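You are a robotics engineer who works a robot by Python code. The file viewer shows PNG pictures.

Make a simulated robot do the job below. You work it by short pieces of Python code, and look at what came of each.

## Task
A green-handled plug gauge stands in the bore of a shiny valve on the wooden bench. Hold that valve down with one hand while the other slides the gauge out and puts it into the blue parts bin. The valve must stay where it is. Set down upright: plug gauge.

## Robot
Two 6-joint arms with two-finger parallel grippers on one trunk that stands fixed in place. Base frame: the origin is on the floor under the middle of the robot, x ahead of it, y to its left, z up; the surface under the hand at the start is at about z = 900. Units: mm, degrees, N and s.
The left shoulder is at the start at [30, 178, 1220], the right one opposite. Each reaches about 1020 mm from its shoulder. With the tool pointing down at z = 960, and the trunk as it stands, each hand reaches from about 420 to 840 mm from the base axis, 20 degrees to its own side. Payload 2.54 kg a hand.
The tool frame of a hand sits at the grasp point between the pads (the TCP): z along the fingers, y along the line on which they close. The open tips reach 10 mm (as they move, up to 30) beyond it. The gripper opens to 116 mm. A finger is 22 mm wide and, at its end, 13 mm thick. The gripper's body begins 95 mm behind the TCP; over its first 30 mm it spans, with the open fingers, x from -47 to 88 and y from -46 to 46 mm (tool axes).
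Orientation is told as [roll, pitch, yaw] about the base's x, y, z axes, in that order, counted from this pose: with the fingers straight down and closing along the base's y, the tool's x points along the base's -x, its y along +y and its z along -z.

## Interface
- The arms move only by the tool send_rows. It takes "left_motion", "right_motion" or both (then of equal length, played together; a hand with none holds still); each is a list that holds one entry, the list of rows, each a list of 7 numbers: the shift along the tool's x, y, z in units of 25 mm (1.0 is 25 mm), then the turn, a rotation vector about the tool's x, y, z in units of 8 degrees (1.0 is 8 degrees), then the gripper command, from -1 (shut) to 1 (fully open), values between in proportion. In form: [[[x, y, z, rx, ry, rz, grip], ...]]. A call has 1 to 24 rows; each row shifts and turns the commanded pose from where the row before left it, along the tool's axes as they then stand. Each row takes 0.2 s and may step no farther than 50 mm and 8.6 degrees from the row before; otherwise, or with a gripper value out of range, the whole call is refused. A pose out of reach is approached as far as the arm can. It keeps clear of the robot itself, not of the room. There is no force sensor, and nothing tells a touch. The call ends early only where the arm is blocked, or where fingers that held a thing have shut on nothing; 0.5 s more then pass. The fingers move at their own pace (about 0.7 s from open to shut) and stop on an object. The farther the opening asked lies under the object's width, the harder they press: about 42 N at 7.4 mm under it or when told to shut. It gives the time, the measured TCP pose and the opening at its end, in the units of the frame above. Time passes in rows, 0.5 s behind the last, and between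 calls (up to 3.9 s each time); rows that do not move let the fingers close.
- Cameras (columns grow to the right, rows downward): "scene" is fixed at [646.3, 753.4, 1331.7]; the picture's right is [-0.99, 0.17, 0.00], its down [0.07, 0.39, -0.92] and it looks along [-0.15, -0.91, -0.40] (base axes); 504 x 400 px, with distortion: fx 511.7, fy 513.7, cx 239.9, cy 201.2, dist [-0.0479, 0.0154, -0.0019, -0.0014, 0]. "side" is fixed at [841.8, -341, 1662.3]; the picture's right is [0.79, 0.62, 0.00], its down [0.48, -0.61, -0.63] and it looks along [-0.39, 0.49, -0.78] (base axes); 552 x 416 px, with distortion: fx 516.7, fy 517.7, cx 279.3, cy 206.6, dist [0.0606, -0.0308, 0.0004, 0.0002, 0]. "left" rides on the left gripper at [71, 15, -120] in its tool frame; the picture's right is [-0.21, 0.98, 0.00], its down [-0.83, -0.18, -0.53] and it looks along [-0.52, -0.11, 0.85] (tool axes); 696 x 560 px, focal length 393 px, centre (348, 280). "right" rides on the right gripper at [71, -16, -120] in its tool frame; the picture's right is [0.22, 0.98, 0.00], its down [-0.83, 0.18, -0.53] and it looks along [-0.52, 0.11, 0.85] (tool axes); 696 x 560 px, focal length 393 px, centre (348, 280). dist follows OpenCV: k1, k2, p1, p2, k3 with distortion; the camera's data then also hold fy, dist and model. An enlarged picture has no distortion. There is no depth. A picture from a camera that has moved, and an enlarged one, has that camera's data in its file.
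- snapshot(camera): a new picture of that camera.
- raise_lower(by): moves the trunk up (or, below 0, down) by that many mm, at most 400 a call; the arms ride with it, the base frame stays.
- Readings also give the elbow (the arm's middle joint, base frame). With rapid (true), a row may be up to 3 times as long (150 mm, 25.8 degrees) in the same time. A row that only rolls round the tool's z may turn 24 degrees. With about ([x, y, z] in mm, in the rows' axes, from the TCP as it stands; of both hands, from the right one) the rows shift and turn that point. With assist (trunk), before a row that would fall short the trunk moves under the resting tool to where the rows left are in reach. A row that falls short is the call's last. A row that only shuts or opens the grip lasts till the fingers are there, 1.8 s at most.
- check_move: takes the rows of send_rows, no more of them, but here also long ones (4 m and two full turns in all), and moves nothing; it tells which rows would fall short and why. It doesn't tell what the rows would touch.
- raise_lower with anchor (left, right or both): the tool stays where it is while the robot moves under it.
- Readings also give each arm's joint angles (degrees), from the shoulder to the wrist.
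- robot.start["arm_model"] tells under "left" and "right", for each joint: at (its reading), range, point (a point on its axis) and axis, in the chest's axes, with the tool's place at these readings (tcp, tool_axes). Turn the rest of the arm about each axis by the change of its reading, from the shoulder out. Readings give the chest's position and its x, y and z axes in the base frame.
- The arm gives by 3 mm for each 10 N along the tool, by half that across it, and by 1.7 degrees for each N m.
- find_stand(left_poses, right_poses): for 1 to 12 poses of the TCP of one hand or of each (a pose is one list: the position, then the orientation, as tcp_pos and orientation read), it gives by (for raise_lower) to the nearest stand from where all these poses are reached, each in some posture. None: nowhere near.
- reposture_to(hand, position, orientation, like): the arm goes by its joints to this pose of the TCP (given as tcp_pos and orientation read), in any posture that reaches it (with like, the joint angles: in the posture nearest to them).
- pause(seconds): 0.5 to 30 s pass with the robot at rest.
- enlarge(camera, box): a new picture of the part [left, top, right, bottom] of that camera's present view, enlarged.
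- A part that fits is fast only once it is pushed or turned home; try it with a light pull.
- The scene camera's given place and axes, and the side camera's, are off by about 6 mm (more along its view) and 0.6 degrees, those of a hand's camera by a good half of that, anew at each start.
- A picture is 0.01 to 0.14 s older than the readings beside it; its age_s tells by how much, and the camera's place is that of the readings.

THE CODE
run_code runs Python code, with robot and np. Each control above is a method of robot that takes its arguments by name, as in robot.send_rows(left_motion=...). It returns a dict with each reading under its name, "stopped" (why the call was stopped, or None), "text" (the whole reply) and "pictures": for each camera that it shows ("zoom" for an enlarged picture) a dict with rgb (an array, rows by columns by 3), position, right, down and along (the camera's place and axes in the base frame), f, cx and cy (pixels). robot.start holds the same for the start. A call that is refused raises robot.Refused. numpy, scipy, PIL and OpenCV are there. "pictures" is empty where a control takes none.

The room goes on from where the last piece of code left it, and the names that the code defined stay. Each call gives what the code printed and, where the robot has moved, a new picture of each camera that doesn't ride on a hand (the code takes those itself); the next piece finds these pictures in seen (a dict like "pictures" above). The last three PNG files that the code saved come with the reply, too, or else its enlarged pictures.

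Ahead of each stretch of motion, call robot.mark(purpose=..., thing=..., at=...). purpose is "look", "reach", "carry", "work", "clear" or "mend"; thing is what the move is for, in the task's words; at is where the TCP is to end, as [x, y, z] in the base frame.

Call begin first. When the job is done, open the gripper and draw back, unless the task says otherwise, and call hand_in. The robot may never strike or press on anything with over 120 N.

Request:
begin()

```text
The code runs in /workdir/runs/start0.
time: 0.0
left_tcp_pos: [422.6, 208.5, 1200.5]
left_orientation: [0.0, 0.1, 0.0]
left_grip_width: 115.8
left_joint angles: [4.5, -1.8, 0.0, 112.6, 0.0, 89.9, -4.4]
left_elbow: [18.7, 176.8, 1576.7]
right_tcp_pos: [448.4, -160.7, 1157.5]
right_orientation: [0.0, 0.1, -0.1]
right_grip_width: 116.2
right_joint angles: [-2.3, 5.8, 0.0, 120.6, 0.0, 89.9, 2.3]
right_elbow: [64.0, -177.9, 1571.5]
trunk travel left (down, up): [-268.0, 272.0]
chest position: [2.6, 0.4, 1217.1]
chest axes: [[1.0, 0.0004, -0.002], [-0.0004, 1.0, -0.0001], [0.002, 0.0001, 1.0]]
at 0 s; pictures: scene, side
```

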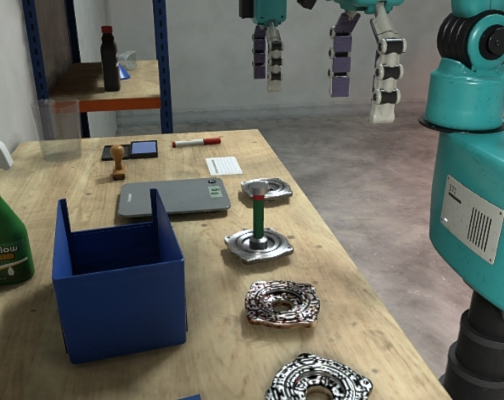

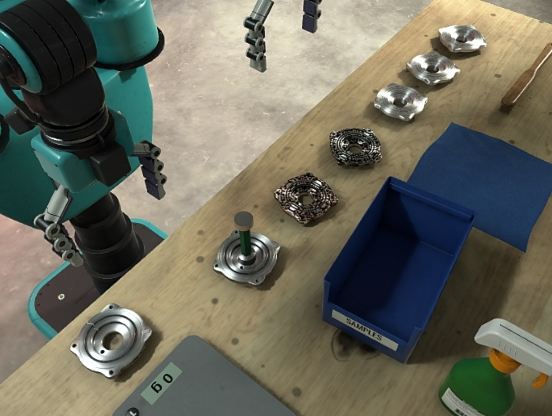

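```python
import json
from PIL import Image
s=robot.start
print({k:(v if k not in('pictures',) else None) for k,v in s.items() if k!='text'})
for c,p in s['pictures'].items():
    print(c,{k:v for k,v in p.items() if k!='rgb'})
z1=robot.enlarge(camera='scene',box=[205,165,305,275])
z2=robot.enlarge(camera='side',box=[200,200,300,300])
Image.fromarray(z1['pictures']['zoom']['rgb']).save('z1.png')
Image.fromarray(z2['pictures']['zoom']['rgb']).save('z2.png')
for z in (z1,z2): print({k:v for k,v in z['pictures']['zoom'].items() if k!='rgb'}, z['pictures']['zoom']['rgb'].shape)
l=robot.snapshot(camera='left'); r=robot.snapshot(camera='right')
Image.fromarray(np.hstack([l['pictures']['left']['rgb'],r['pictures']['right']['rgb']])).save('lr.png')
```

```text
{'stopped': None, 'time': 0.0, 'left_tcp_pos': [422.6, 208.5, 1200.5], 'left_orientation': [0.0, 0.1, 0.0], 'left_grip_width': 115.8, 'left_joint angles': [4.5, -1.8, 0.0, 112.6, 0.0, 89.9, -4.4], 'left_elbow': [18.7, 176.8, 1576.7], 'right_tcp_pos': [448.4, -160.7, 1157.5], 'right_orientation': [0.0, 0.1, -0.1], 'right_grip_width': 116.2, 'right_joint angles': [-2.3, 5.8, 0.0, 120.6, 0.0, 89.9, 2.3], 'right_elbow': [64.0, -177.9, 1571.5], 'trunk travel left (down, up)': [-268.0, 272.0], 'chest position': [2.6, 0.4, 1217.1], 'chest axes': [[1.0, 0.0004, -0.002], [-0.0004, 1.0, -0.0001], [0.002, 0.0001, 1.0]], 'pictures': None, 'arm_model': {'left': {'at': [4.47, -1.78, 0.0, 112.64, 0.0, 89.93, -4.45], 'range': [[-129.0, 129.0], [-52.0, 84.0], [0.0, 0.0], [28.0, 167.0], [-164.0, 164.0], [-115.0, 115.0], [-172.0, 172.0]], 'point': [[27.8, 178.0, -162.4], [27.5, 178.0, 1.4], [24.0, 177.7, 107.4], [15.8, 177.1, 354.8], [316.4, 200.6, 229.8], [416.1, 208.3, 230.0], [416.3, 208.4, 165.0]], 'axis': [[-0.002, -0.0001, 1.0], [0.0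, 0.0, 0.0], [0.0, 0.0, 0.0], [0.0, 0.0, 0.0], [-0.997, -0.0779, -0.002], [-0.0779, 0.997, -0.0001], [-0.0032, -0.0002, 1.0]], 'slides': [False, False, False, False, False, False, False], 'tcp': [416.9, 208.4, -15.0], 'tool_axes': [[-1.0, -0.0004, -0.0032], [-0.0004, 1.0, 0.0002], [0.0032, 0.0002, -1.0]]}, 'right': {'at': [-2.31, 5.76, 0.0, 120.63, -0.02, 89.93, 2.29], 'range': [[-129.0, 129.0], [-52.0, 84.0], [0.0, 0.0], [28.0, 167.0], [-164.0, 164.0], [-115.0, 115.0], [-172.0, 172.0]], 'point': [[27.8, -178.3, -162.4], [27.5, -178.3, 1.4], [37.9, -177.9, 106.9], [62.3, -176.9, 353.2], [343.2, -165.6, 187.5], [443.1, -161.6, 187.7], [443.4, -161.6, 122.7]], 'axis': [[0.002, 0.0001, -1.0], [0.0, 0.0, 0.0], [0.0, 0.0, 0.0], [0.0, 0.0, 0.0], [0.9992, 0.0402, 0.002], [-0.0402, 0.9992, -0.0004], [0.0032, -0.0002, -1.0]], 'slides': [False, False, False, False, False, False, False], 'tcp': [443.9, -161.6, -57.3], 'tool_axes': [[-1.0, -0.0003, -0.0032], [-0.0003, 1.0, -0.0002], [0.0032, -0.0002, -1.0]]}}}
scene {'position': array([ 646.3,  753.4, 1331.7]), 'right': array([-0.9861,  0.1659,  0.    ]), 'down': array([ 0.0658,  0.3915, -0.9178]), 'along': array([-0.1522, -0.9051, -0.397 ]), 'f': 511.7, 'cx': 239.9, 'cy': 201.2, 'fy': 513.7, 'dist': array([-0.0479,  0.0154, -0.0019, -0.0014,  0.    ]), 'model': 'radial', 'age_s': 0.123}
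right {'position': array([ 377.6, -177.2, 1279. ]), 'right': array([-0.216 ,  0.9763, -0.0012]), 'down': array([0.825 , 0.1832, 0.5346]), 'along': array([ 0.5222,  0.1145, -0.8451]), 'f': 392.8, 'cx': 348.0, 'cy': 280.0, 'age_s': 0.111}
left {'position': array([ 352. ,  224.3, 1321.2]), 'right': array([ 2.140e-01,  9.769e-01, -4.000e-04]), 'down': array([ 0.8271, -0.181 ,  0.5323]), 'along': array([ 0.5199, -0.1141, -0.8466]), 'f': 392.8, 'cx': 348.0, 'cy': 280.0, 'age_s': 0.106}
side {'position': array([ 841.8, -341. , 1662.3]), 'right': array([0.7854, 0.619 , 0.    ]), 'down': array([ 0.4819, -0.6115, -0.6275]), 'along': array([-0.3884,  0.4928, -0.7786]), 'f': 516.7, 'cx': 279.3, 'cy': 206.6, 'fy': 517.7, 'dist': array([ 0.0606, -0.0308,  0.0004,  0.0002,  0.    ]), 'model': 'radial', 'age_s': 0.117}
{'position': array([ 646.3,  753.4, 1331.7]), 'right': array([-0.9861,  0.1659,  0.    ]), 'down': array([ 0.0658,  0.3915, -0.9178]), 'along': array([-0.1522, -0.9051, -0.397 ]), 'f': 1843.7, 'cx': 197.1, 'cy': 129.8, 'age_s': 0.123} (396, 504, 3)
{'position': array([ 841.8, -341. , 1662.3]), 'right': array([0.7854, 0.619 , 0.    ]), 'down': array([ 0.4819, -0.6115, -0.6275]), 'along': array([-0.3884,  0.4928, -0.7786]), 'f': 2165.2, 'cx': 398.5, 'cy': 27.5, 'age_s': 0.117} (417, 552, 3)
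at 0 s; pictures: z1.png, z2.png, lr.png
```

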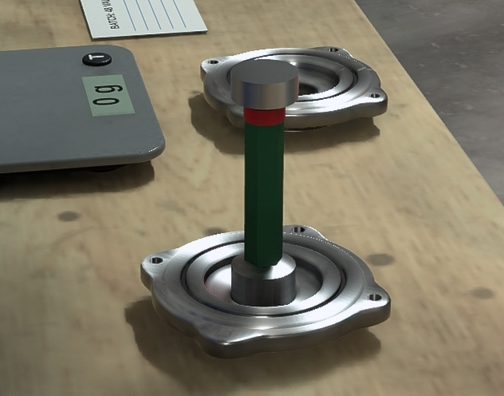

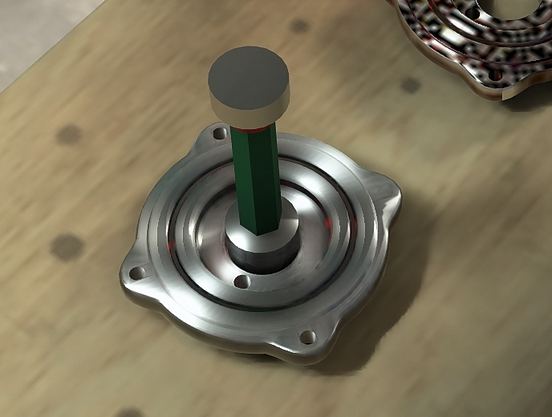

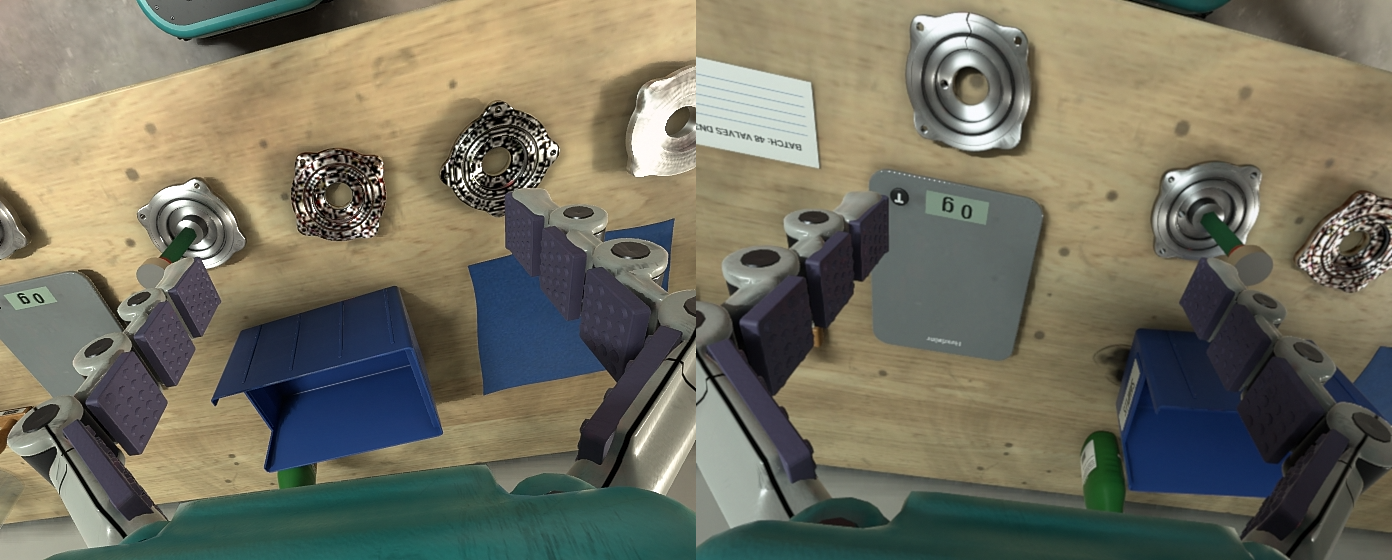

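```python
import cv2
from scipy.spatial.transform import Rotation as Rot
def zoom(cam,box,name=None):
    p=robot.enlarge(camera=cam,box=box)['pictures']['zoom']
    if name: Image.fromarray(p['rgb']).save(name)
    return p
def ray(p,u,v):
    if 'dist' in p and p['dist'] is not None:
        K=np.array([[p['f'],0,p['cx']],[0,p.get('fy',p['f']),p['cy']],[0,0,1]])
        x,y=cv2.undistortPoints(np.array([[[u,v]]],float),K,np.array(p['dist']))[0,0]
    else:
        x=(u-p['cx'])/p['f']; y=(v-p['cy'])/p['f']
    d=np.array(p['along'])+x*np.array(p['right'])+y*np.array(p['down'])
    return np.array(p['position'],float),d/np.linalg.norm(d)
def proj(p,X):
    d=np.array(X,float)-p['position']
    x=d@p['right']/(d@p['along']); y=d@p['down']/(d@p['along'])
    if 'dist' in p and p['dist'] is not None:
        k1,k2,p1,p2,k3=p['dist']; r2=x*x+y*y; k=1+k1*r2+k2*r2*r2
        x,y=x*k+2*p1*x*y+p2*(r2+2*x*x), y*k+p1*(r2+2*y*y)+2*p2*x*y
    return np.array([p['cx']+p['f']*x,p['cy']+p.get('fy',p['f'])*y])
def tri(obs):
    A=np.zeros((3,3));b=np.zeros(3);R=[]
    for p,u,v in obs:
        o,d=ray(p,u,v);M=np.eye(3)-np.outer(d,d);A+=M;b+=M@o;R.append((o,M))
    X=np.linalg.solve(A,b)
    return X.round(1),[round(float(np.linalg.norm(M@(X-o))),1) for o,M in R]
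def onz(p,u,v,z):
    o,d=ray(p,u,v);return (o+d*(z-o[2])/d[2]).round(1)
Zs=z1['pictures']['zoom'];Zd=z2['pictures']['zoom']
Zl=zoom('left',[115,165,265,295],'zl.png')
Zr=zoom('right',[435,155,595,295],'zr.png')
print(Zl['rgb'].shape)
```

```text
(560, 696, 3)
at 0 s; pictures: zl.png, zr.png
```

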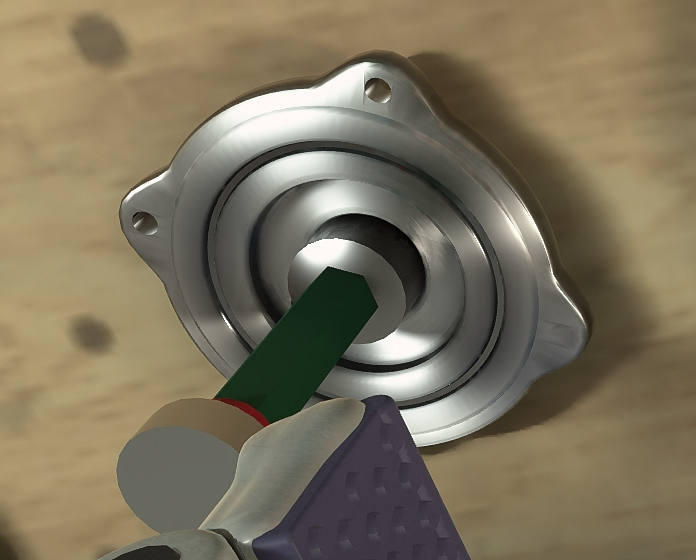

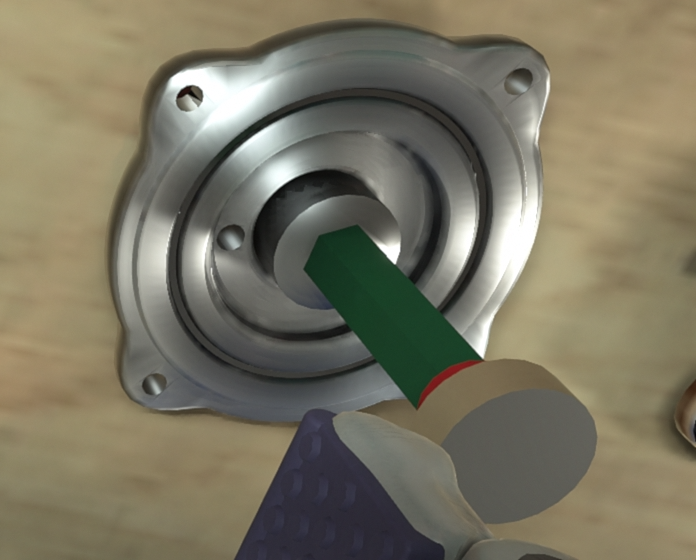

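```python
print('A',tri([(Zl,377,90),(Zr,518,81),(Zs,375,297),(Zd,219,132)]),tri([(Zl,377,90),(Zr,518,81)]))
print('B',tri([(Zl,144,222),(Zr,189,97),(Zs,299,229),(Zd,138,272)]),tri([(Zl,144,222),(Zr,189,97)]))
print('C',tri([(Zr,154,383),(Zs,157,260),(Zd,308,337)]))
print('top',tri([(Zl,180,481),(Zr,518,456),(Zs,264,71),(Zd,248,77)]),tri([(Zl,180,481),(Zr,518,456)]))
print('knot1',tri([(Zl,100,38),(Zs,483,293),(Zd,68,134)]))
print('knot2',tri([(Zl,90,333),(Zs,379,259),(Zd,66,247)]))
Bs=zoom('scene',[35,175,215,375],'bs.png')
Bd=zoom('side',[305,165,495,375],'bd.png')
Bl=zoom('left',[195,270,460,485],'bl.png')
```

```text
A (array([446.6,  36.8, 923.6]), [5.7, 3.1, 5.5, 2.2]) (array([448.9,  38.5, 916.2]), [2.6, 2.6])
B (array([466.4, -35.7, 923.6]), [6.0, 2.9, 6.2, 2.7]) (array([469.1, -34.8, 915.2]), [2.3, 2.3])
C (array([538. , -18.7, 924.6]), [1.8, 3.1, 4.2])
top (array([ 492.5,   10.2, 1026.1]), [4.4, 2.4, 5.6, 2.5]) (array([ 493.9,   12. , 1021. ]), [1.1, 1.1])
knot1 (array([401.4,  -2.1, 921.6]), [25.4, 24.6, 3.5])
knot2 (array([451.5, -38.1, 931.6]), [38.1, 33.9, 14.6])
at 0 s; pictures: bs.png, bd.png, bl.png
```

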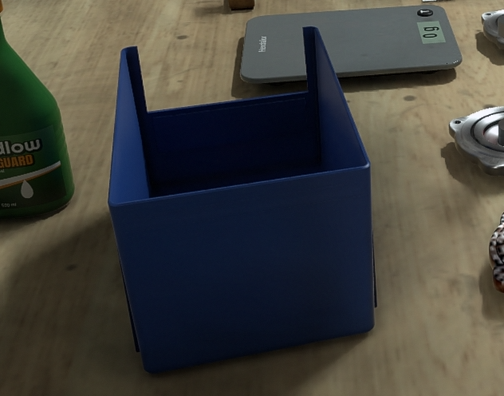

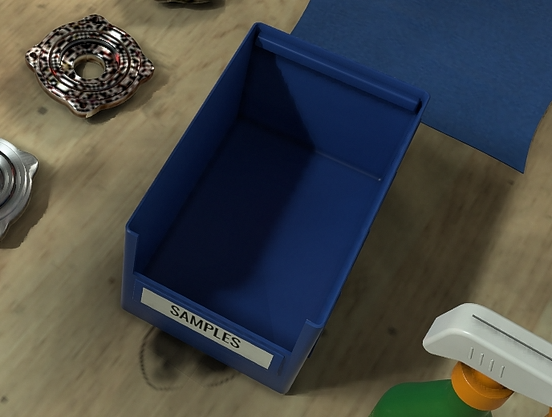

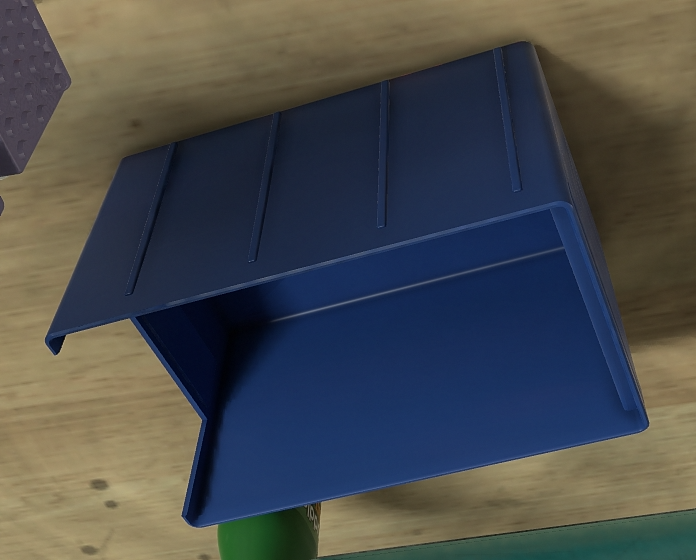

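```python
print('bn',tri([(Bs,368,165),(Bd,258,23),(Bl,571,204)]))
print('bf',tri([(Bs,108,205),(Bd,430,94),(Bl,648,427)]))
print('fn',tri([(Bs,316,27),(Bd,127,226),(Bl,47,338)]))
print('ff',tri([(Bs,122,48),(Bd,322,327),(Bl,192,526)]))
print('bot bn',tri([(Bs,373,330),(Bl,530,42)]))
print('bot fn',tri([(Bd,123,308),(Bl,124,157)]))
print('lip n',tri([(Bs,308,92),(Bd,135,273),(Bl,133,318)][:2]))
print('lip f',tri([(Bs,148,112),(Bd,291,352),(Bl,205,420)]))
Br=zoom('right',[400,310,640,510],'br.png')
Vr=zoom('right',[195,0,355,160],'vr.png')
Vd=zoom('side',[60,290,170,390],'vd.png')
```

```text
bn (array([ 626.5,  227.4, 1027.6]), [3.9, 3.6, 3.7])
bf (array([ 771.6,  245.3, 1025.9]), [3.7, 2.0, 3.9])
fn (array([6.5390e+02, 9.0000e-01, 1.0274e+03]), [4.7, 3.1, 4.3])
ff (array([ 799.9,   16.9, 1026.4]), [4.5, 2.5, 4.3])
bot bn (array([627.2, 227. , 909.6]), [0.4, 0.4])
bot fn (array([660.5,   4.2, 896.8]), [1.4, 1.4])
lip n (array([665.1,  -2.4, 973.1]), [3.1, 3.1])
lip f (array([788.5,  17.4, 971.9]), [4.1, 2.9, 4.1])
at 0 s; pictures: br.png, vr.png, vd.png
```

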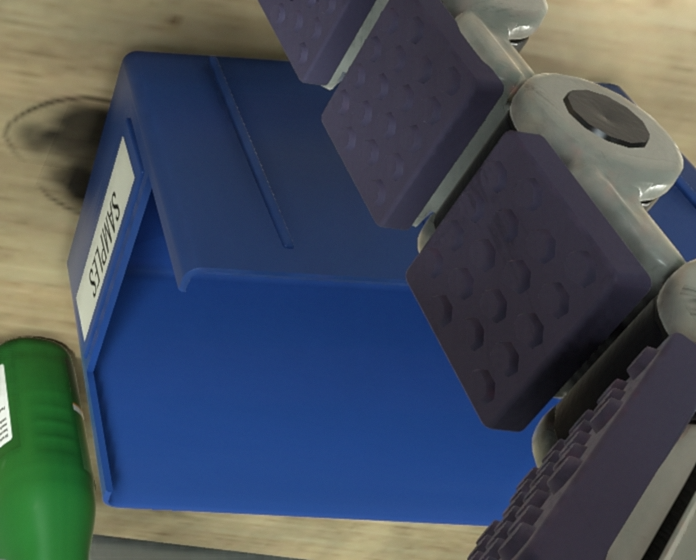

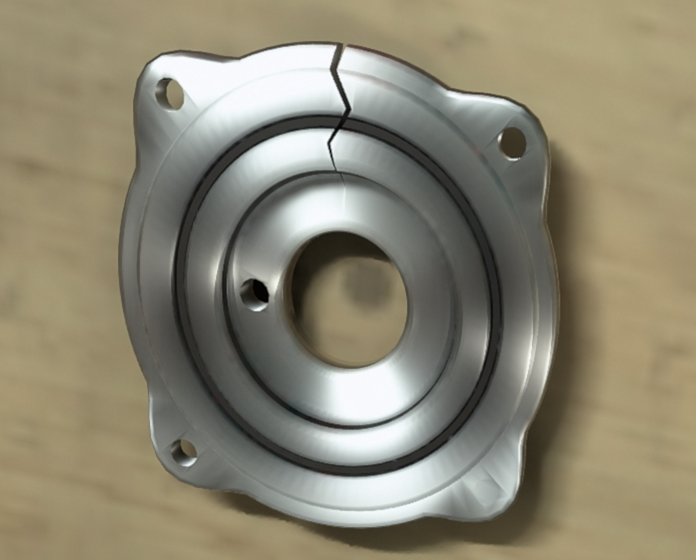

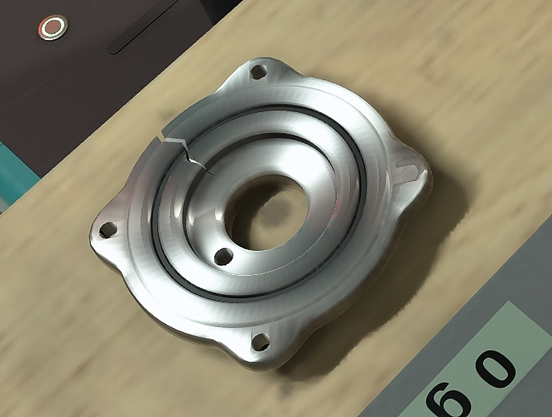

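```python
P0={c:s['pictures'][c] for c in s['pictures']}
def projN(p,X):
    d=X-p['position'];w=d@p['along']
    return np.stack([p['cx']+p['f']*(d@p['right'])/w,p['cy']+p['f']*(d@p['down'])/w],-1)
x0,x1,y0,y1=370,680,-130,130
def ortho(p,z,sc=2):
    xs=np.arange(x0,x1,1/sc);ys=np.arange(y0,y1,1/sc)
    X=np.stack(list(np.meshgrid(xs,ys,indexing='ij'))+[np.full((len(xs),len(ys)),z)],-1)
    uv=projN(p,X).astype(np.float32)
    return cv2.remap(p['rgb'],uv[...,0],uv[...,1],cv2.INTER_LINEAR)
W={}
for c in P0:
    uv=np.array([proj(P0[c],[x,y,900]) for x in(x0,x1) for y in (y0,y1)])
    h,w=P0[c]['rgb'].shape[:2]
    box=[int(max(0,uv[:,0].min())),int(max(0,uv[:,1].min())),int(min(w,uv[:,0].max())),int(min(h,uv[:,1].max()))]
    W[c]=zoom(c,box)
O={c:ortho(W[c],900) for c in W}
Image.fromarray(np.vstack([np.hstack([O['left'],O['right']]),np.hstack([O['side'],O['scene']])])).save('o.png')
```

```text
at 0 s; pictures: o.png
```

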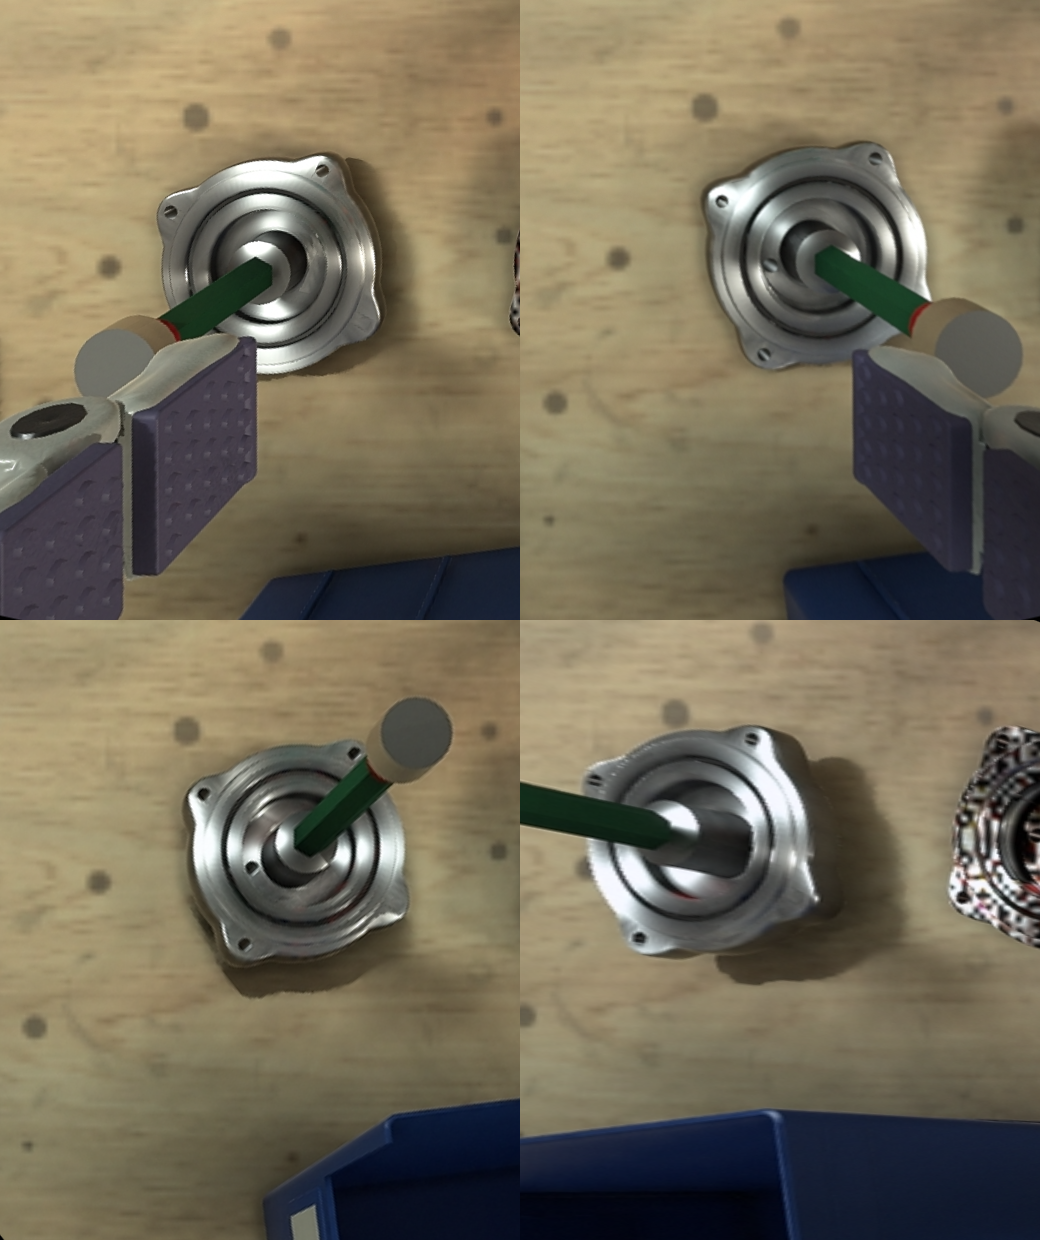

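```python
from scipy.optimize import least_squares
off={'left':(0,0),'right':(520,0),'side':(0,620),'scene':(520,620)}
def oo(c,u,v):
    u-=off[c][0];v-=off[c][1]
    q=proj(W[c],[x0+v/2,y0+u/2,900]);return (c,W[c],q[0],q[1])
pts={
 'k1':[oo('left',280,39),oo('right',789,28),oo('side',272,651),oo('scene',762,633)],
 'k2':[oo('left',196,117),oo('right',705,107),oo('side',187,731),oo('scene',675,713)],
 'k3':[oo('left',109,266),oo('right',618,258),oo('side',98,882)],
 'k4':[oo('left',495,117),oo('right',1006,105),oo('side',489,731),oo('scene',985,716)],
 'k5':[oo('left',504,236),oo('right',1015,225),oo('side',498,851)],
 'k6':[oo('right',555,403),oo('side',35,1027),oo('scene',524,1016)],
 'k7':[oo('right',549,520),oo('side',28,1145)],
 'k8':[oo('left',300,539),oo('right',812,532),oo('side',292,1157)],
 'A':[('left',Zl,377,90),('right',Zr,518,81),('scene',Zs,375,297),('side',Zd,219,132)],
 'B':[('left',Zl,144,222),('right',Zr,189,97),('scene',Zs,299,229),('side',Zd,138,272)],
 'C':[('right',Zr,154,383),('scene',Zs,157,260),('side',Zd,308,337)],
 'D':[('right',Zr,231,237),('side',Zd,242,281)],
 'top':[('left',Zl,180,481),('right',Zr,518,456),('scene',Zs,264,71),('side',Zd,248,77)],
 'bn':[('scene',Bs,368,165),('side',Bd,258,23),('left',Bl,571,204)],
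 'bf':[('scene',Bs,108,205),('side',Bd,430,94),('left',Bl,648,427)],
 'fn':[('scene',Bs,316,27),('side',Bd,127,226),('left',Bl,47,338)],
 'ff':[('scene',Bs,122,48),('side',Bd,322,327),('left',Bl,192,526),('right',Br,106,503)],
 'A2':[('right',Vr,512,143),('side',Vd,258,72),('scene',Zs,374,95)],
 'B2':[('right',Vr,168,93),('side',Vd,107,230),('scene',Zs,333,50)],
 'C2':[('right',Vr,182,452),('side',Vd,260,342),('scene',Zs,213,62)],
}
R0=np.array([[-1,0,0],[0,1,0],[0,0,-1.]])
def RM(o): return Rot.from_euler('xyz',o,degrees=True).as_matrix()@R0
def ORI(R): return Rot.from_matrix(R@R0.T).as_euler('xyz',degrees=True)
cams=['left','right','side','scene']
cal={c:np.zeros(6) for c in cams}
def cor(c,p,k=None):
    k=cal[c] if k is None else k
    M=np.stack([p['right'],p['down'],p['along']],1)
    M2=M@Rot.from_rotvec(np.radians(k[3:])).as_matrix()
    q=dict(p);q['position']=p['position']+M@k[:3];q['right'],q['down'],q['along']=M2.T
    return q
def BA():
    global cal,XP,ztab
    names=list(pts)
    X0=np.array([tri([o[1:] for o in pts[n]])[0] for n in names])
    def res(v):
        K=v[:24].reshape(4,6);zt=v[24];X=v[25:].reshape(-1,3);r=[]
        for n,x in zip(names,X):
            for c,p,u,w in pts[n]:
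                q=cor(c,p,K[cams.index(c)]);dist=(x-q['position'])@q['along']
                sg=1.5 if n in('bn','bf','fn','ff') else 0.4
                r+=list((proj(q,x)-[u,w])*dist/q['f']/sg)
            if n[0]=='k': r.append((x[2]-zt)/0.1)
        for c,k in zip(cams,K):
            f=0.55 if c in('left','right') else 1
            r+=list(k/(np.array([3.5,3.5,6,.35,.35,.35])*f))
        r.append((zt-900)/4)
        return np.array(r)
    so=least_squares(res,np.r_[np.zeros(24),900,X0.ravel()])
    C=np.linalg.inv(so.jac.T@so.jac);sd=np.sqrt(np.diag(C))
    cal={c:k for c,k in zip(cams,so.x[:24].reshape(4,6))};ztab=so.x[24]
    XP=dict(zip(names,so.x[25:].reshape(-1,3)))
    print('cost',so.cost,len(so.fun),'ztab',ztab,sd[24])
    for c in cal: print(c,cal[c].round(2))
    for n,e in zip(names,sd[25:].reshape(-1,3)):
        if n[0]!='k':print(n,XP[n].round(1),e.round(1))
np.set_printoptions(suppress=True)
BA()
print('centre',(XP['A']+XP['C'])/2)
G1=zoom('scene',[220,215,300,275],'g1.png')
G2=zoom('scene',[230,170,290,235],'g2.png')
G3=zoom('scene',[235,270,330,340],'g3.png')
```

```text
cost 23.522923804190278 163 ztab 899.4825532251854 2.0870515108300647
left [-0.08  1.08 -3.6   0.18 -0.21 -0.12]
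right [-0.29  1.28  1.   -0.11 -0.01  0.3 ]
side [-1.78  0.61  2.26  0.01  0.16 -0.13]
scene [ 3.89  5.2   3.61 -0.2  -0.54  0.25]
A [448.6  37.1 920.1] [1.5 1.5 2. ]
B [468.4 -35.7 920.1] [1.6 1.5 2. ]
C [541.1 -16.  919.8] [1.6 1.5 2. ]
D [501.2  -9.7 913.3] [1.6 1.5 2.2]
top [ 494.4   10.  1023.3] [1.5 1.4 1.8]
bn [ 627.8  228.6 1023.9] [1.9 2.  2.1]
bf [ 772.8  246.6 1023. ] [2.2 2.1 2.1]
fn [ 655.6    0.3 1024.1] [1.9 1.9 2.1]
ff [ 801.5   17.  1023.2] [2.2 1.8 2. ]
A2 [ 390.1 -195.4  920. ] [1.7 1.8 2.2]
B2 [ 396.8 -270.7  919.6] [1.7 2.  2.2]
C2 [ 472.  -263.8  919.8] [1.7 1.9 2.2]
centre [494.84889449  10.54580756 919.91381838]
at 0 s; pictures: g1.png, g2.png, g3.png
```

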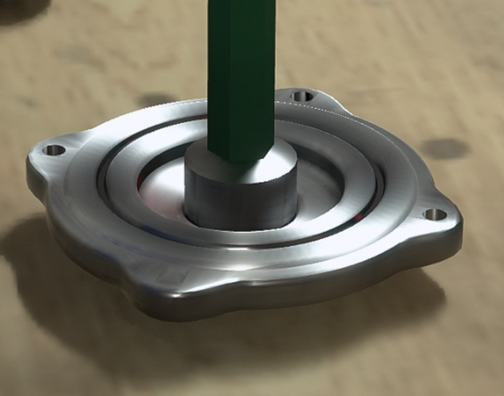

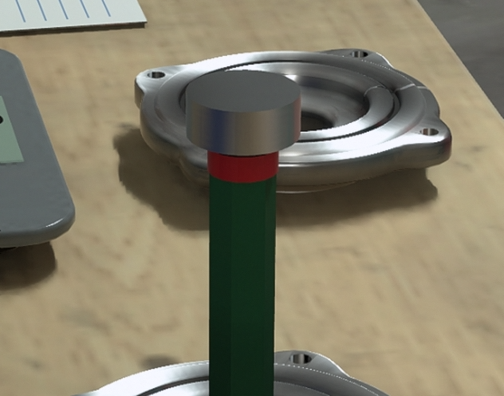

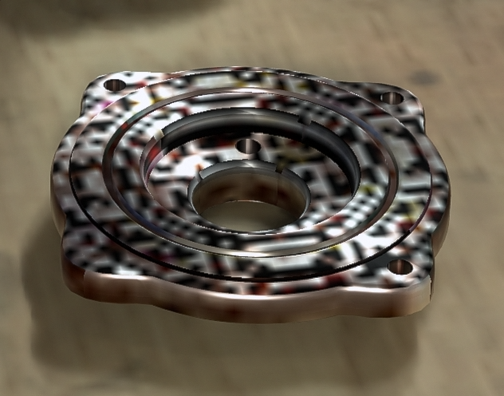

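```python
GC=np.array([494.6,10.3])
def onaxis(c,p,u,v,C=None):
    C=GC if C is None else C
    o,d=ray(cor(c,p),u,v);n=np.r_[C-o[:2],0];n/=np.linalg.norm(n)
    t=(np.r_[C,0]-o)@n/(d@n);X=o+t*d
    return round(float((X[:2]-C)@np.array([n[1],-n[0]])),1),round(float(X[2]),1)
for nm,p,u,v in [('head top L',G2,186,91),('head top R',G2,301,90),('head bot L',G2,187,135),('head bot R',G2,300,134),('red bot L',G2,209,172),('red bot R',G2,277,172),
 ('hex bot L',G1,207,148),('hex bot R',G1,274,145),('plug top L',G1,184,158),('plug top R',G1,297,157),('plug bot L',G1,185,207),('plug bot R',G1,297,207)]:
    print(nm,onaxis('scene',p,u,v))
def ov(c,p,curves,name):
    im=np.ascontiguousarray(p['rgb'].copy());q=cor(c,p)
    for cu in curves:
        for X in cu:
            u=proj(q,X)
            if np.all(np.abs(u)<5000): cv2.circle(im,(int(round(u[0])),int(round(u[1]))),1,(255,0,255),-1)
    if name: Image.fromarray(im).save(name)
    return im
def circ(r,z,C=None,n=40):
    C=GC if C is None else C
    return [[C[0]+r*np.cos(a),C[1]+r*np.sin(a),z] for a in np.linspace(0,2*np.pi,n,endpoint=False)]
for z in (929,931):
  for c,p,L in (('left',Zl,[(329,266),(363,276),(378,305)]),('right',Zr,[(304,267),(320,235),(357,224)]),('side',Zd,[(240,227),(258,235),(277,228)])):
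    for u,v in L:
        X=onz(cor(c,p),u,v,z)[:2]-GC;print(z,c,X.round(1),np.linalg.norm(X).round(1),np.degrees(np.arctan2(X[1],X[0])).round(0)%60)
cs=[circ(25,921),circ(33,921),circ(45,921),circ(52,919),circ(14,1023.3)]
ov('scene',G1,cs,'a.png');ov('right',Zr,cs,'b.png');ov('side',Zd,cs,'c.png');
```

```text
head top L (-15.3, 1022.8)
head top R (14.7, 1023.3)
head bot L (-15.0, 1010.3)
head bot R (14.6, 1010.9)
red bot L (-9.2, 999.8)
red bot R (8.7, 1000.0)
hex bot L (-9.2, 929.6)
hex bot R (8.6, 930.7)
plug top L (-15.3, 926.6)
plug top R (14.7, 927.2)
plug bot L (-15.0, 911.8)
plug bot R (14.9, 912.2)
929 left [-7.6  0. ] 7.6 0.0
929 left [-3.2  7.3] 8.0 54.0
929 left [5.3 7.7] 9.3 55.0
929 right [ 4.9 -6.9] 8.5 5.0
929 right [-3.6 -6.6] 7.5 1.0
929 right [-8.   0.8] 8.0 54.0
929 side [-3.6 -8.2] 9.0 6.0
929 side [ 4.6 -6.6] 8.0 5.0
929 side [8.4 0.7] 8.4 5.0
931 left [-8.3  1.1] 8.4 52.0
931 left [-3.9  8.4] 9.3 55.0
931 left [4.5 8.7] 9.8 3.0
931 right [ 4.2 -7.9] 8.9 58.0
931 right [-4.2 -7.6] 8.7 1.0
931 right [-8.6 -0.3] 8.6 2.0
931 side [-2.7 -9.1] 9.5 13.0
931 side [ 5.5 -7.5] 9.3 6.0
931 side [ 9.3 -0.2] 9.3 59.0
at 0 s; pictures: a.png, b.png, c.png
```

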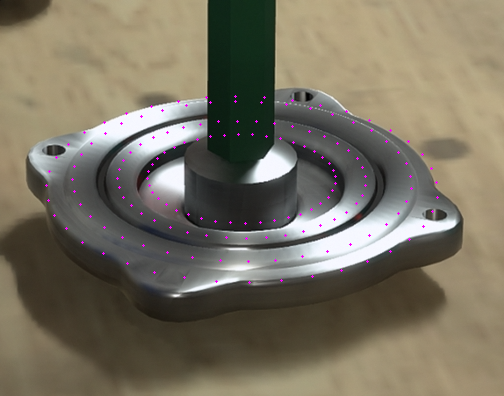

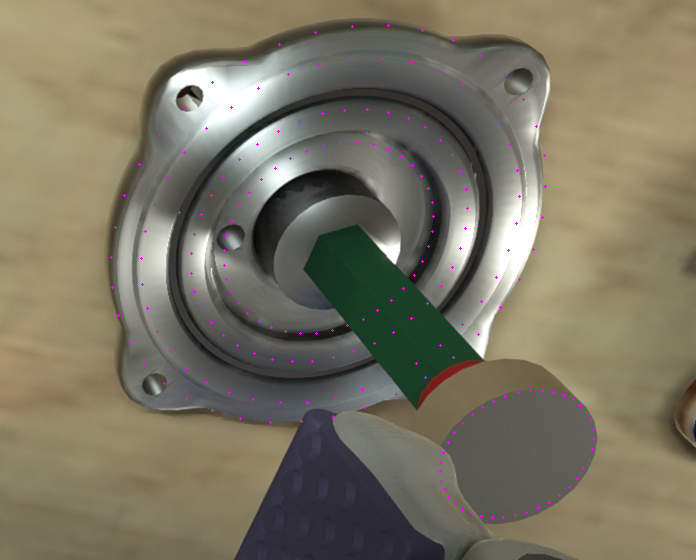

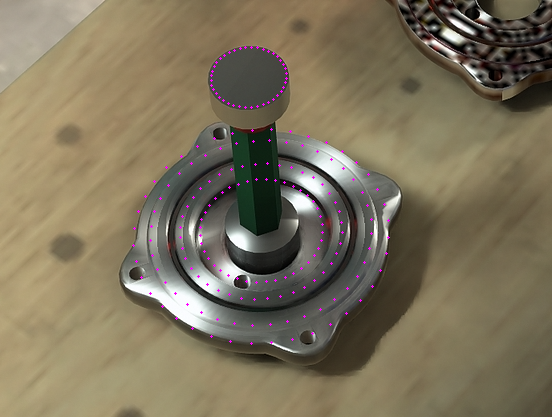

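```python
def TR(bodydir,tilt):
    b=np.array([np.cos(np.radians(bodydir)),np.sin(np.radians(bodydir)),0]);t=np.radians(tilt)
    z=-b*np.sin(t)+np.array([0,0,-np.cos(t)]);x=-b*np.cos(t)+np.array([0,0,np.sin(t)])
    return np.stack([x,np.cross(z,x),z],1)
def gv(w): return float(np.clip(w/116*2-1,-1,1))
cmd={h:(np.array(s[h+'_tcp_pos'],float),RM(s[h+'_orientation']),116.) for h in('left','right')}
def ease(n,a=0.25):
    t=(np.arange(n)+.5)/n;v=np.minimum(1,np.minimum(t,1-t)/a);return np.cumsum(v)/v.sum()
def path(a,b,n,ctrl=None,acc=0.25):
    P=[a[0]]+[np.array(c,float) for c in (ctrl or [])]+[b[0]]
    rv=Rot.from_matrix(a[1].T@b[1]).as_rotvec();out=[]
    for t in ease(n,acc):
        Q=P
        while len(Q)>1: Q=[(1-t)*u+t*v for u,v in zip(Q,Q[1:])]
        out.append((Q[0],a[1]@Rot.from_rotvec(rv*t).as_matrix(),a[2]+(b[2]-a[2])*t))
    return out
def rows(a,L):
    r=[]
    for b in L:
        r.append([float(v) for v in np.r_[a[1].T@(b[0]-a[0])/25,np.degrees(Rot.from_matrix(a[1].T@b[1]).as_rotvec())/8,gv(b[2])]]);a=b
    return r
def chk(**k): print(robot.check_move(**{h+'_motion':[rows(cmd[h],L)] for h,L in k.items()})['text'])
def go(**k):
    global last
    last=robot.send_rows(**{h+'_motion':[rows(cmd[h],L)] for h,L in k.items()})
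    for h,L in k.items(): cmd[h]=L[-1]
    print(last['text'])
    for h in cmd: print(h,'cmd',cmd[h][0].round(1),'err',(np.array(last[h+'_tcp_pos'])-cmd[h][0]).round(1),np.degrees(Rot.from_matrix(RM(last[h+'_orientation'])@cmd[h][1].T).as_rotvec()).round(2))
    return last
RL=TR(120,50);RR=TR(292,47);RB=TR(97,50)
gL=np.r_[GC,976]-RL[:,2]*12
bR=np.array([np.cos(np.radians(292)),np.sin(np.radians(292)),0])
gR=np.r_[GC,921]+bR*8-RR@np.array([-11,0,28])
preL=gL-RL[:,2]*70;preR=gR-RR[:,2]*25+[0,0,15]
print(ORI(RL),ORI(RR),gL,gR,preL,preR)
fc=(XP['fn']+XP['ff'])/2;bc=(XP['bn']+XP['bf'])/2;ax=(bc-fc)/np.linalg.norm(bc-fc);print(fc,bc,np.degrees(np.arctan2(ax[1],ax[0])))
PL=fc[:2]+ax[:2]*65;pB=np.r_[PL,979]-RB[:,2]*12;print(PL,pB)
pl=path(cmd['left'],(preL,RL,42),20,acc=.2);pr=path(cmd['right'],(preR,RR,58),20,ctrl=[preR-RR[:,2]*80],acc=.2)
chk(left=pl,right=pr)
chk(left=[(preL,RL,42),(gL,RL,42),(gL+[0,0,60],RL,0),(gL+[0,30,160],RL,0),(pB+[0,0,160],RB,0),(pB,RB,0)],right=[(preR,RR,58)]+[(gR,RR,58)]*5)
zoom('side',[0,60,200,280],'a.png');zoom('scene',[220,0,430,135],'b.png');
```

```text
[ -0.  50. 120.] [  0.  47. -68.] [490.00373334  18.26096738 983.71345132] [502.45771857  -9.14853592 948.1408448 ] [ 463.19217783   64.69994375 1028.70858399] [509.30696653 -26.10101952 980.1908038 ]
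[ 728.59690159    8.66266241 1023.60721145] [ 700.30702794  237.61704665 1023.48484594] 97.04383193666007
[720.6260426   73.17207427] [719.5057546   82.29608783 986.71345132]
left hand would fall short: row 18, 19 (row 18: joint 3 at its end (1 is at the shoulder); short by 7.0 mm and 3.0 degrees; the last pose is in reach with the trunk moved by -50.0 mm; with assist the robot looks for a place from which the rows are in reach)
left hand would fall short: row 1, 2, 3 (row 1: joint 3 at its end (1 is at the shoulder); short by 14.0 mm and 7.0 degrees; another posture of the arm reaches the last pose; with assist the robot looks for a place from which the rows are in reach)
at 0 s; pictures: scene, side, a.png, b.png
```

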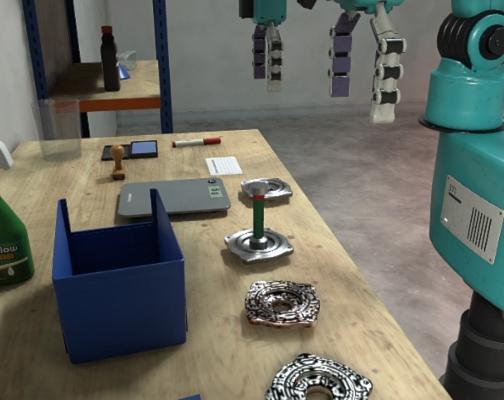

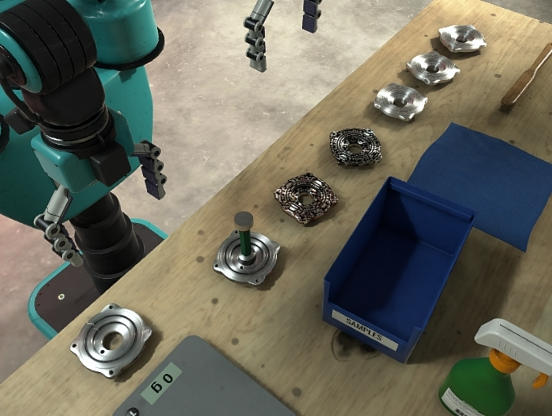

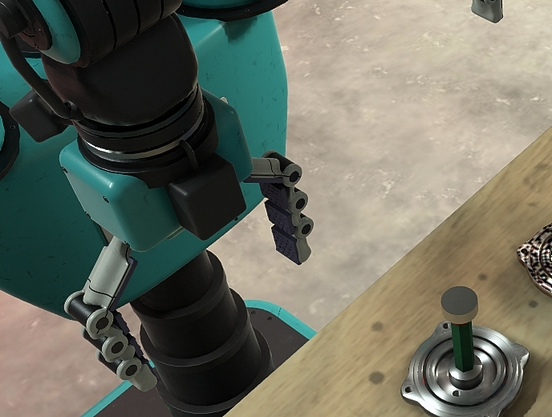

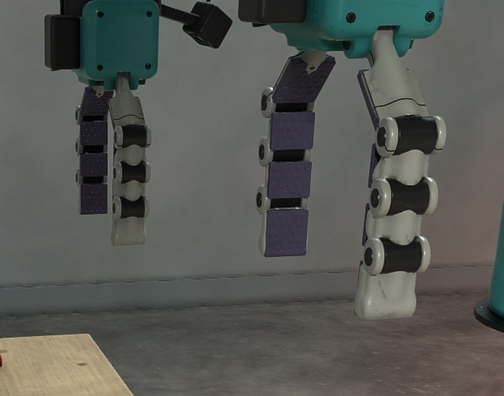

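```python
def PO(p,R): return [float(v) for v in np.r_[p,ORI(R)]]
LP=[PO(preL,RL),PO(gL,RL),PO(gL-[0,0,10],RL),PO(gL+[0,0,60],RL),PO(gL+[0,30,160],RL),PO(pB+[0,0,160],RB),PO(pB,RB),PO(pB-RB[:,2]*150+[0,0,40],RB)]
RP=[PO(preR,RR),PO(gR,RR),PO(gR-[0,0,10],RR)]+[PO(gR,RR)]*4+[PO(gR-RR[:,2]*100+[0,0,50],RR)]
print(robot.find_stand(left_poses=LP,right_poses=RP)['text'])
Fs=zoom('scene',[320,0,420,130],'a.png')
Fd=zoom('side',[230,0,330,80],'b.png')
def fbox(p,R,xs,ys,zs):
    return [p+R@np.array([x,y,z]) for x in xs for y in ys for z in zs]
p,R,_=cmd['left']
ov('scene',Fs,[fbox(p,R,[-11,11],[-58,58,71],[10,0,-10,-20,-30,-40,-50,-60])],'a.png')
ov('side',Fd,[fbox(p,R,[-11,11],[-71,-58,58,71],[10,0,-10,-20,-30,-40,-50,-60])],'b.png');
```

```text
by: -100.0
at 0 s; pictures: scene, side, a.png, b.png
```

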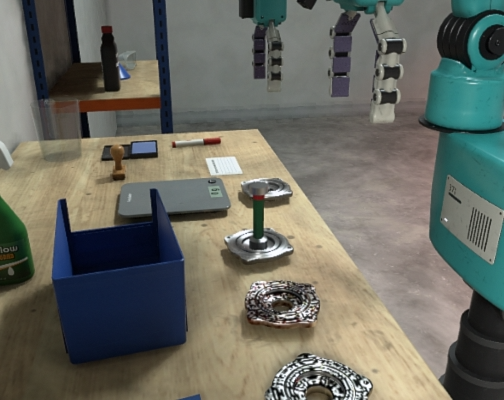

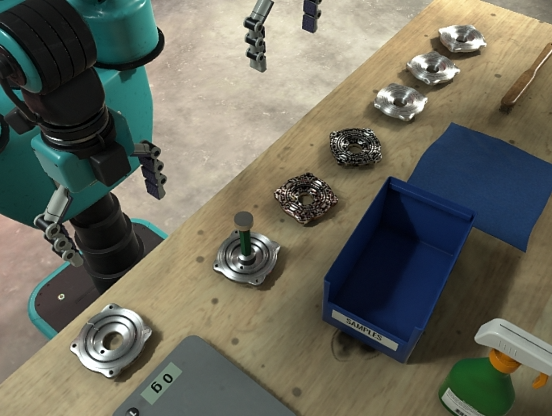

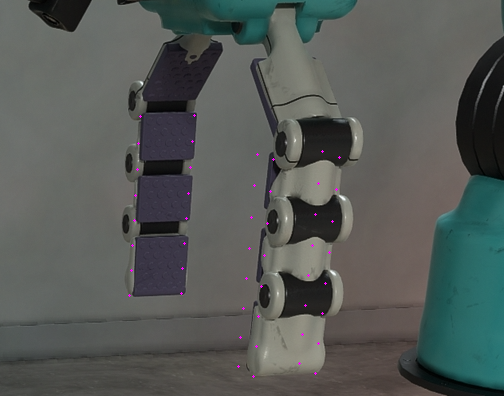

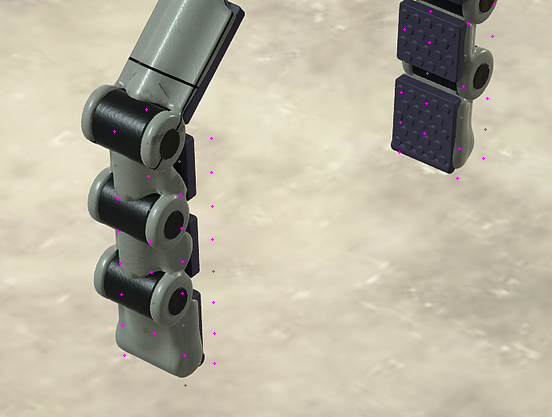

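```python
robot.mark(purpose='reach',thing='valve and plug gauge',at=[448.4,-160.7,1052.5])
last=robot.raise_lower(by=-105);print(last['text'])
cmd={h:(np.array(last[h+'_tcp_pos'],float),RM(last[h+'_orientation']),116.) for h in('left','right')}
pl=path(cmd['left'],(preL,RL,42),20,acc=.2);pr=path(cmd['right'],(preR,RR,56),20,ctrl=[preR-RR[:,2]*70],acc=.2)
chk(left=pl,right=pr)
chk(left=[(preL,RL,42),(gL,RL,42),(gL+[0,0,60],RL,0),(gL+[0,30,160],RL,0),(pB+[0,0,160],RB,0),(pB,RB,0)],right=[(preR,RR,58)]+[(gR,RR,58)]*5)
```

```text
time: 2.0
left_tcp_pos: [422.1, 208.9, 1095.5]
left_orientation: [0.0, 0.1, 0.0]
left_grip_width: 115.8
left_joint angles: [4.5, -1.7, 0.0, 112.7, 0.0, 90.0, -4.4]
left_elbow: [15.8, 175.7, 1468.0]
right_tcp_pos: [450.3, -160.6, 1054.0]
right_orientation: [0.0, 0.1, -0.1]
right_grip_width: 116.2
right_joint angles: [-2.3, 5.9, 0.0, 120.6, 0.0, 90.0, 2.3]
right_elbow: [66.2, -176.0, 1469.3]
trunk travel left (down, up): [-163.0, 377.0]
chest position: [1.3, -0.1, 1114.9]
chest axes: [[1.0, 0.0, -0.0021], [0.0, 1.0, -0.0001], [0.0021, 0.0001, 1.0]]
every row is in reach
every row is in reach
at 2 s; pictures: scene, side
```

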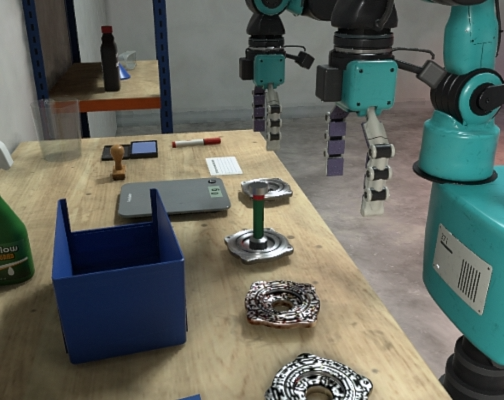

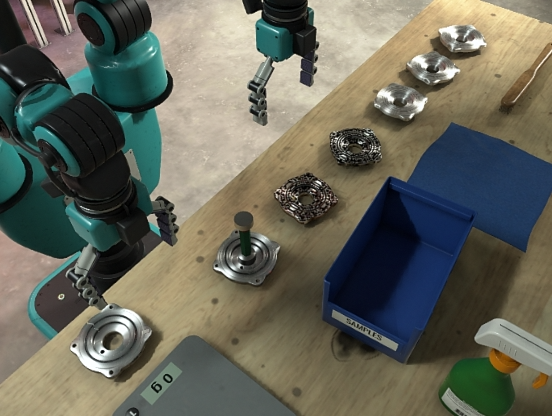

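```python
robot.mark(purpose='reach',thing='valve (right hand) and plug gauge (left hand)',at=[float(v) for v in preR])
go(left=pl,right=pr)
def snap(c): return robot.snapshot(camera=c)['pictures'][c]
L1=snap('left');R1=snap('right')
Image.fromarray(np.hstack([L1['rgb'],R1['rgb']])).save('lr.png')
```

```text
time: 7.4
left_tcp_pos: [461.6, 65.5, 1030.0]
left_orientation: [-0.3, 49.9, 120.0]
left_grip_width: 41.7
left_joint angles: [8.4, 9.5, 0.0, 146.8, 47.9, 73.4, 104.1]
left_elbow: [88.0, 186.8, 1464.2]
right_tcp_pos: [505.7, -27.9, 980.5]
right_orientation: [-0.2, 47.0, -67.9]
right_grip_width: 56.7
right_joint angles: [1.6, 38.8, 0.0, 137.5, 44.3, 107.3, 73.1]
right_elbow: [251.1, -181.9, 1392.2]
left joints allow a turn about the tool's z of: [270.0, -60.0]
right joints allow a turn about the tool's z of: [100.0, -240.0]
trunk travel left (down, up): [-163.0, 377.0]
chest position: [1.8, -0.1, 1114.8]
chest axes: [[1.0, 0.0, -0.0026], [0.0, 1.0, -0.0001], [0.0026, 0.0001, 1.0]]
left cmd [ 463.2   64.7 1028.7] err [-1.6  0.8  1.3] [ 0.18 -0.12  0.23]
right cmd [509.3 -26.1 980.2] err [-3.6 -1.8  0.3] [-0.05  0.13  0.25]
at 7 s; pictures: scene, side, lr.png
```

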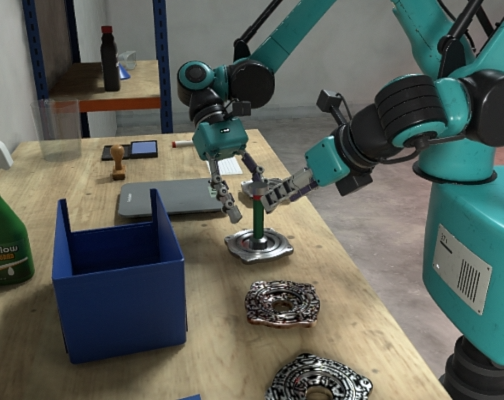

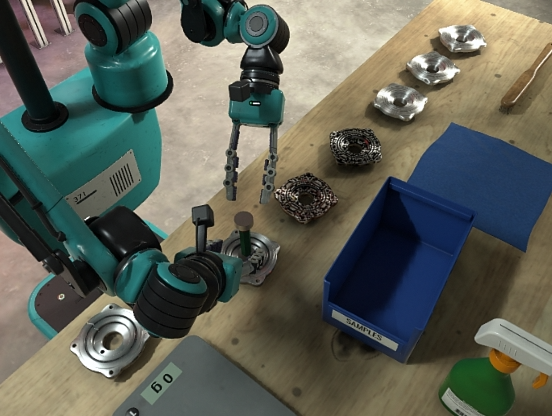

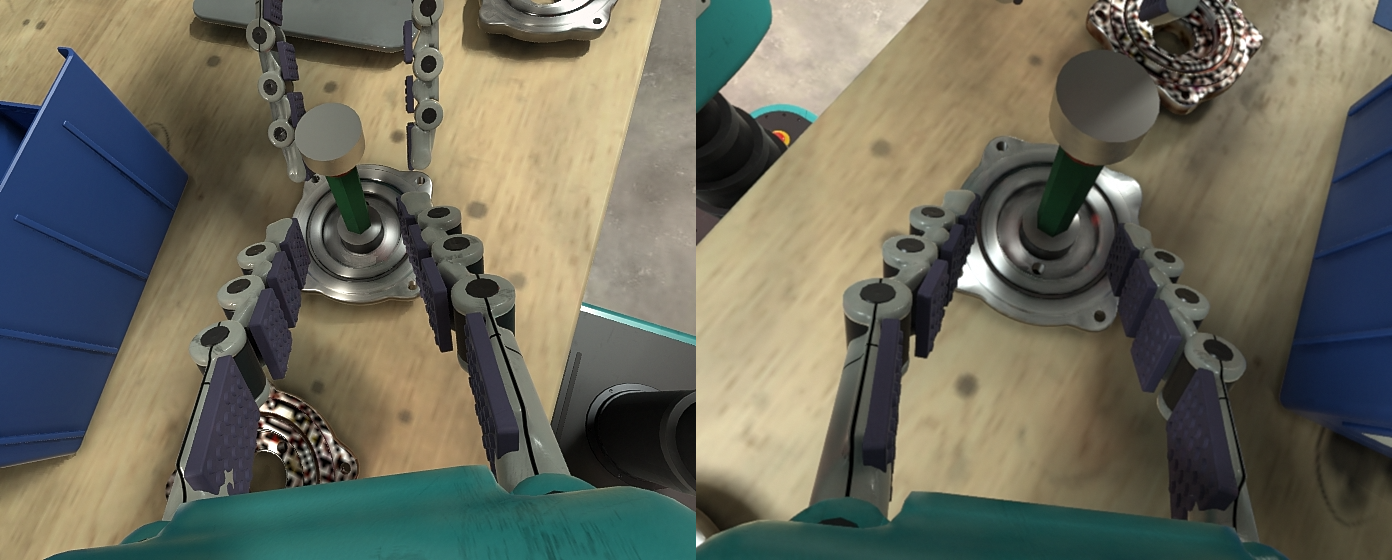

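```python
q=robot.snapshot(camera='left');print(q['text']);print(q.keys())
print(L1['position'],q['pictures']['left']['position'],R1['position'])
L1z=zoom('left',[255,95,465,310],'a.png')
R1z=zoom('right',[215,40,495,340],'b.png')
S1z=zoom('scene',[205,170,315,270],'c.png')
```

```text
taken
dict_keys(['stopped', 'text', 'taken', 'pictures'])
[ 424.2   98.3 1164.7] [ 424.2   98.3 1164.7] [ 507.5  -70.5 1114.5]
at 7 s; pictures: a.png, b.png, c.png
```

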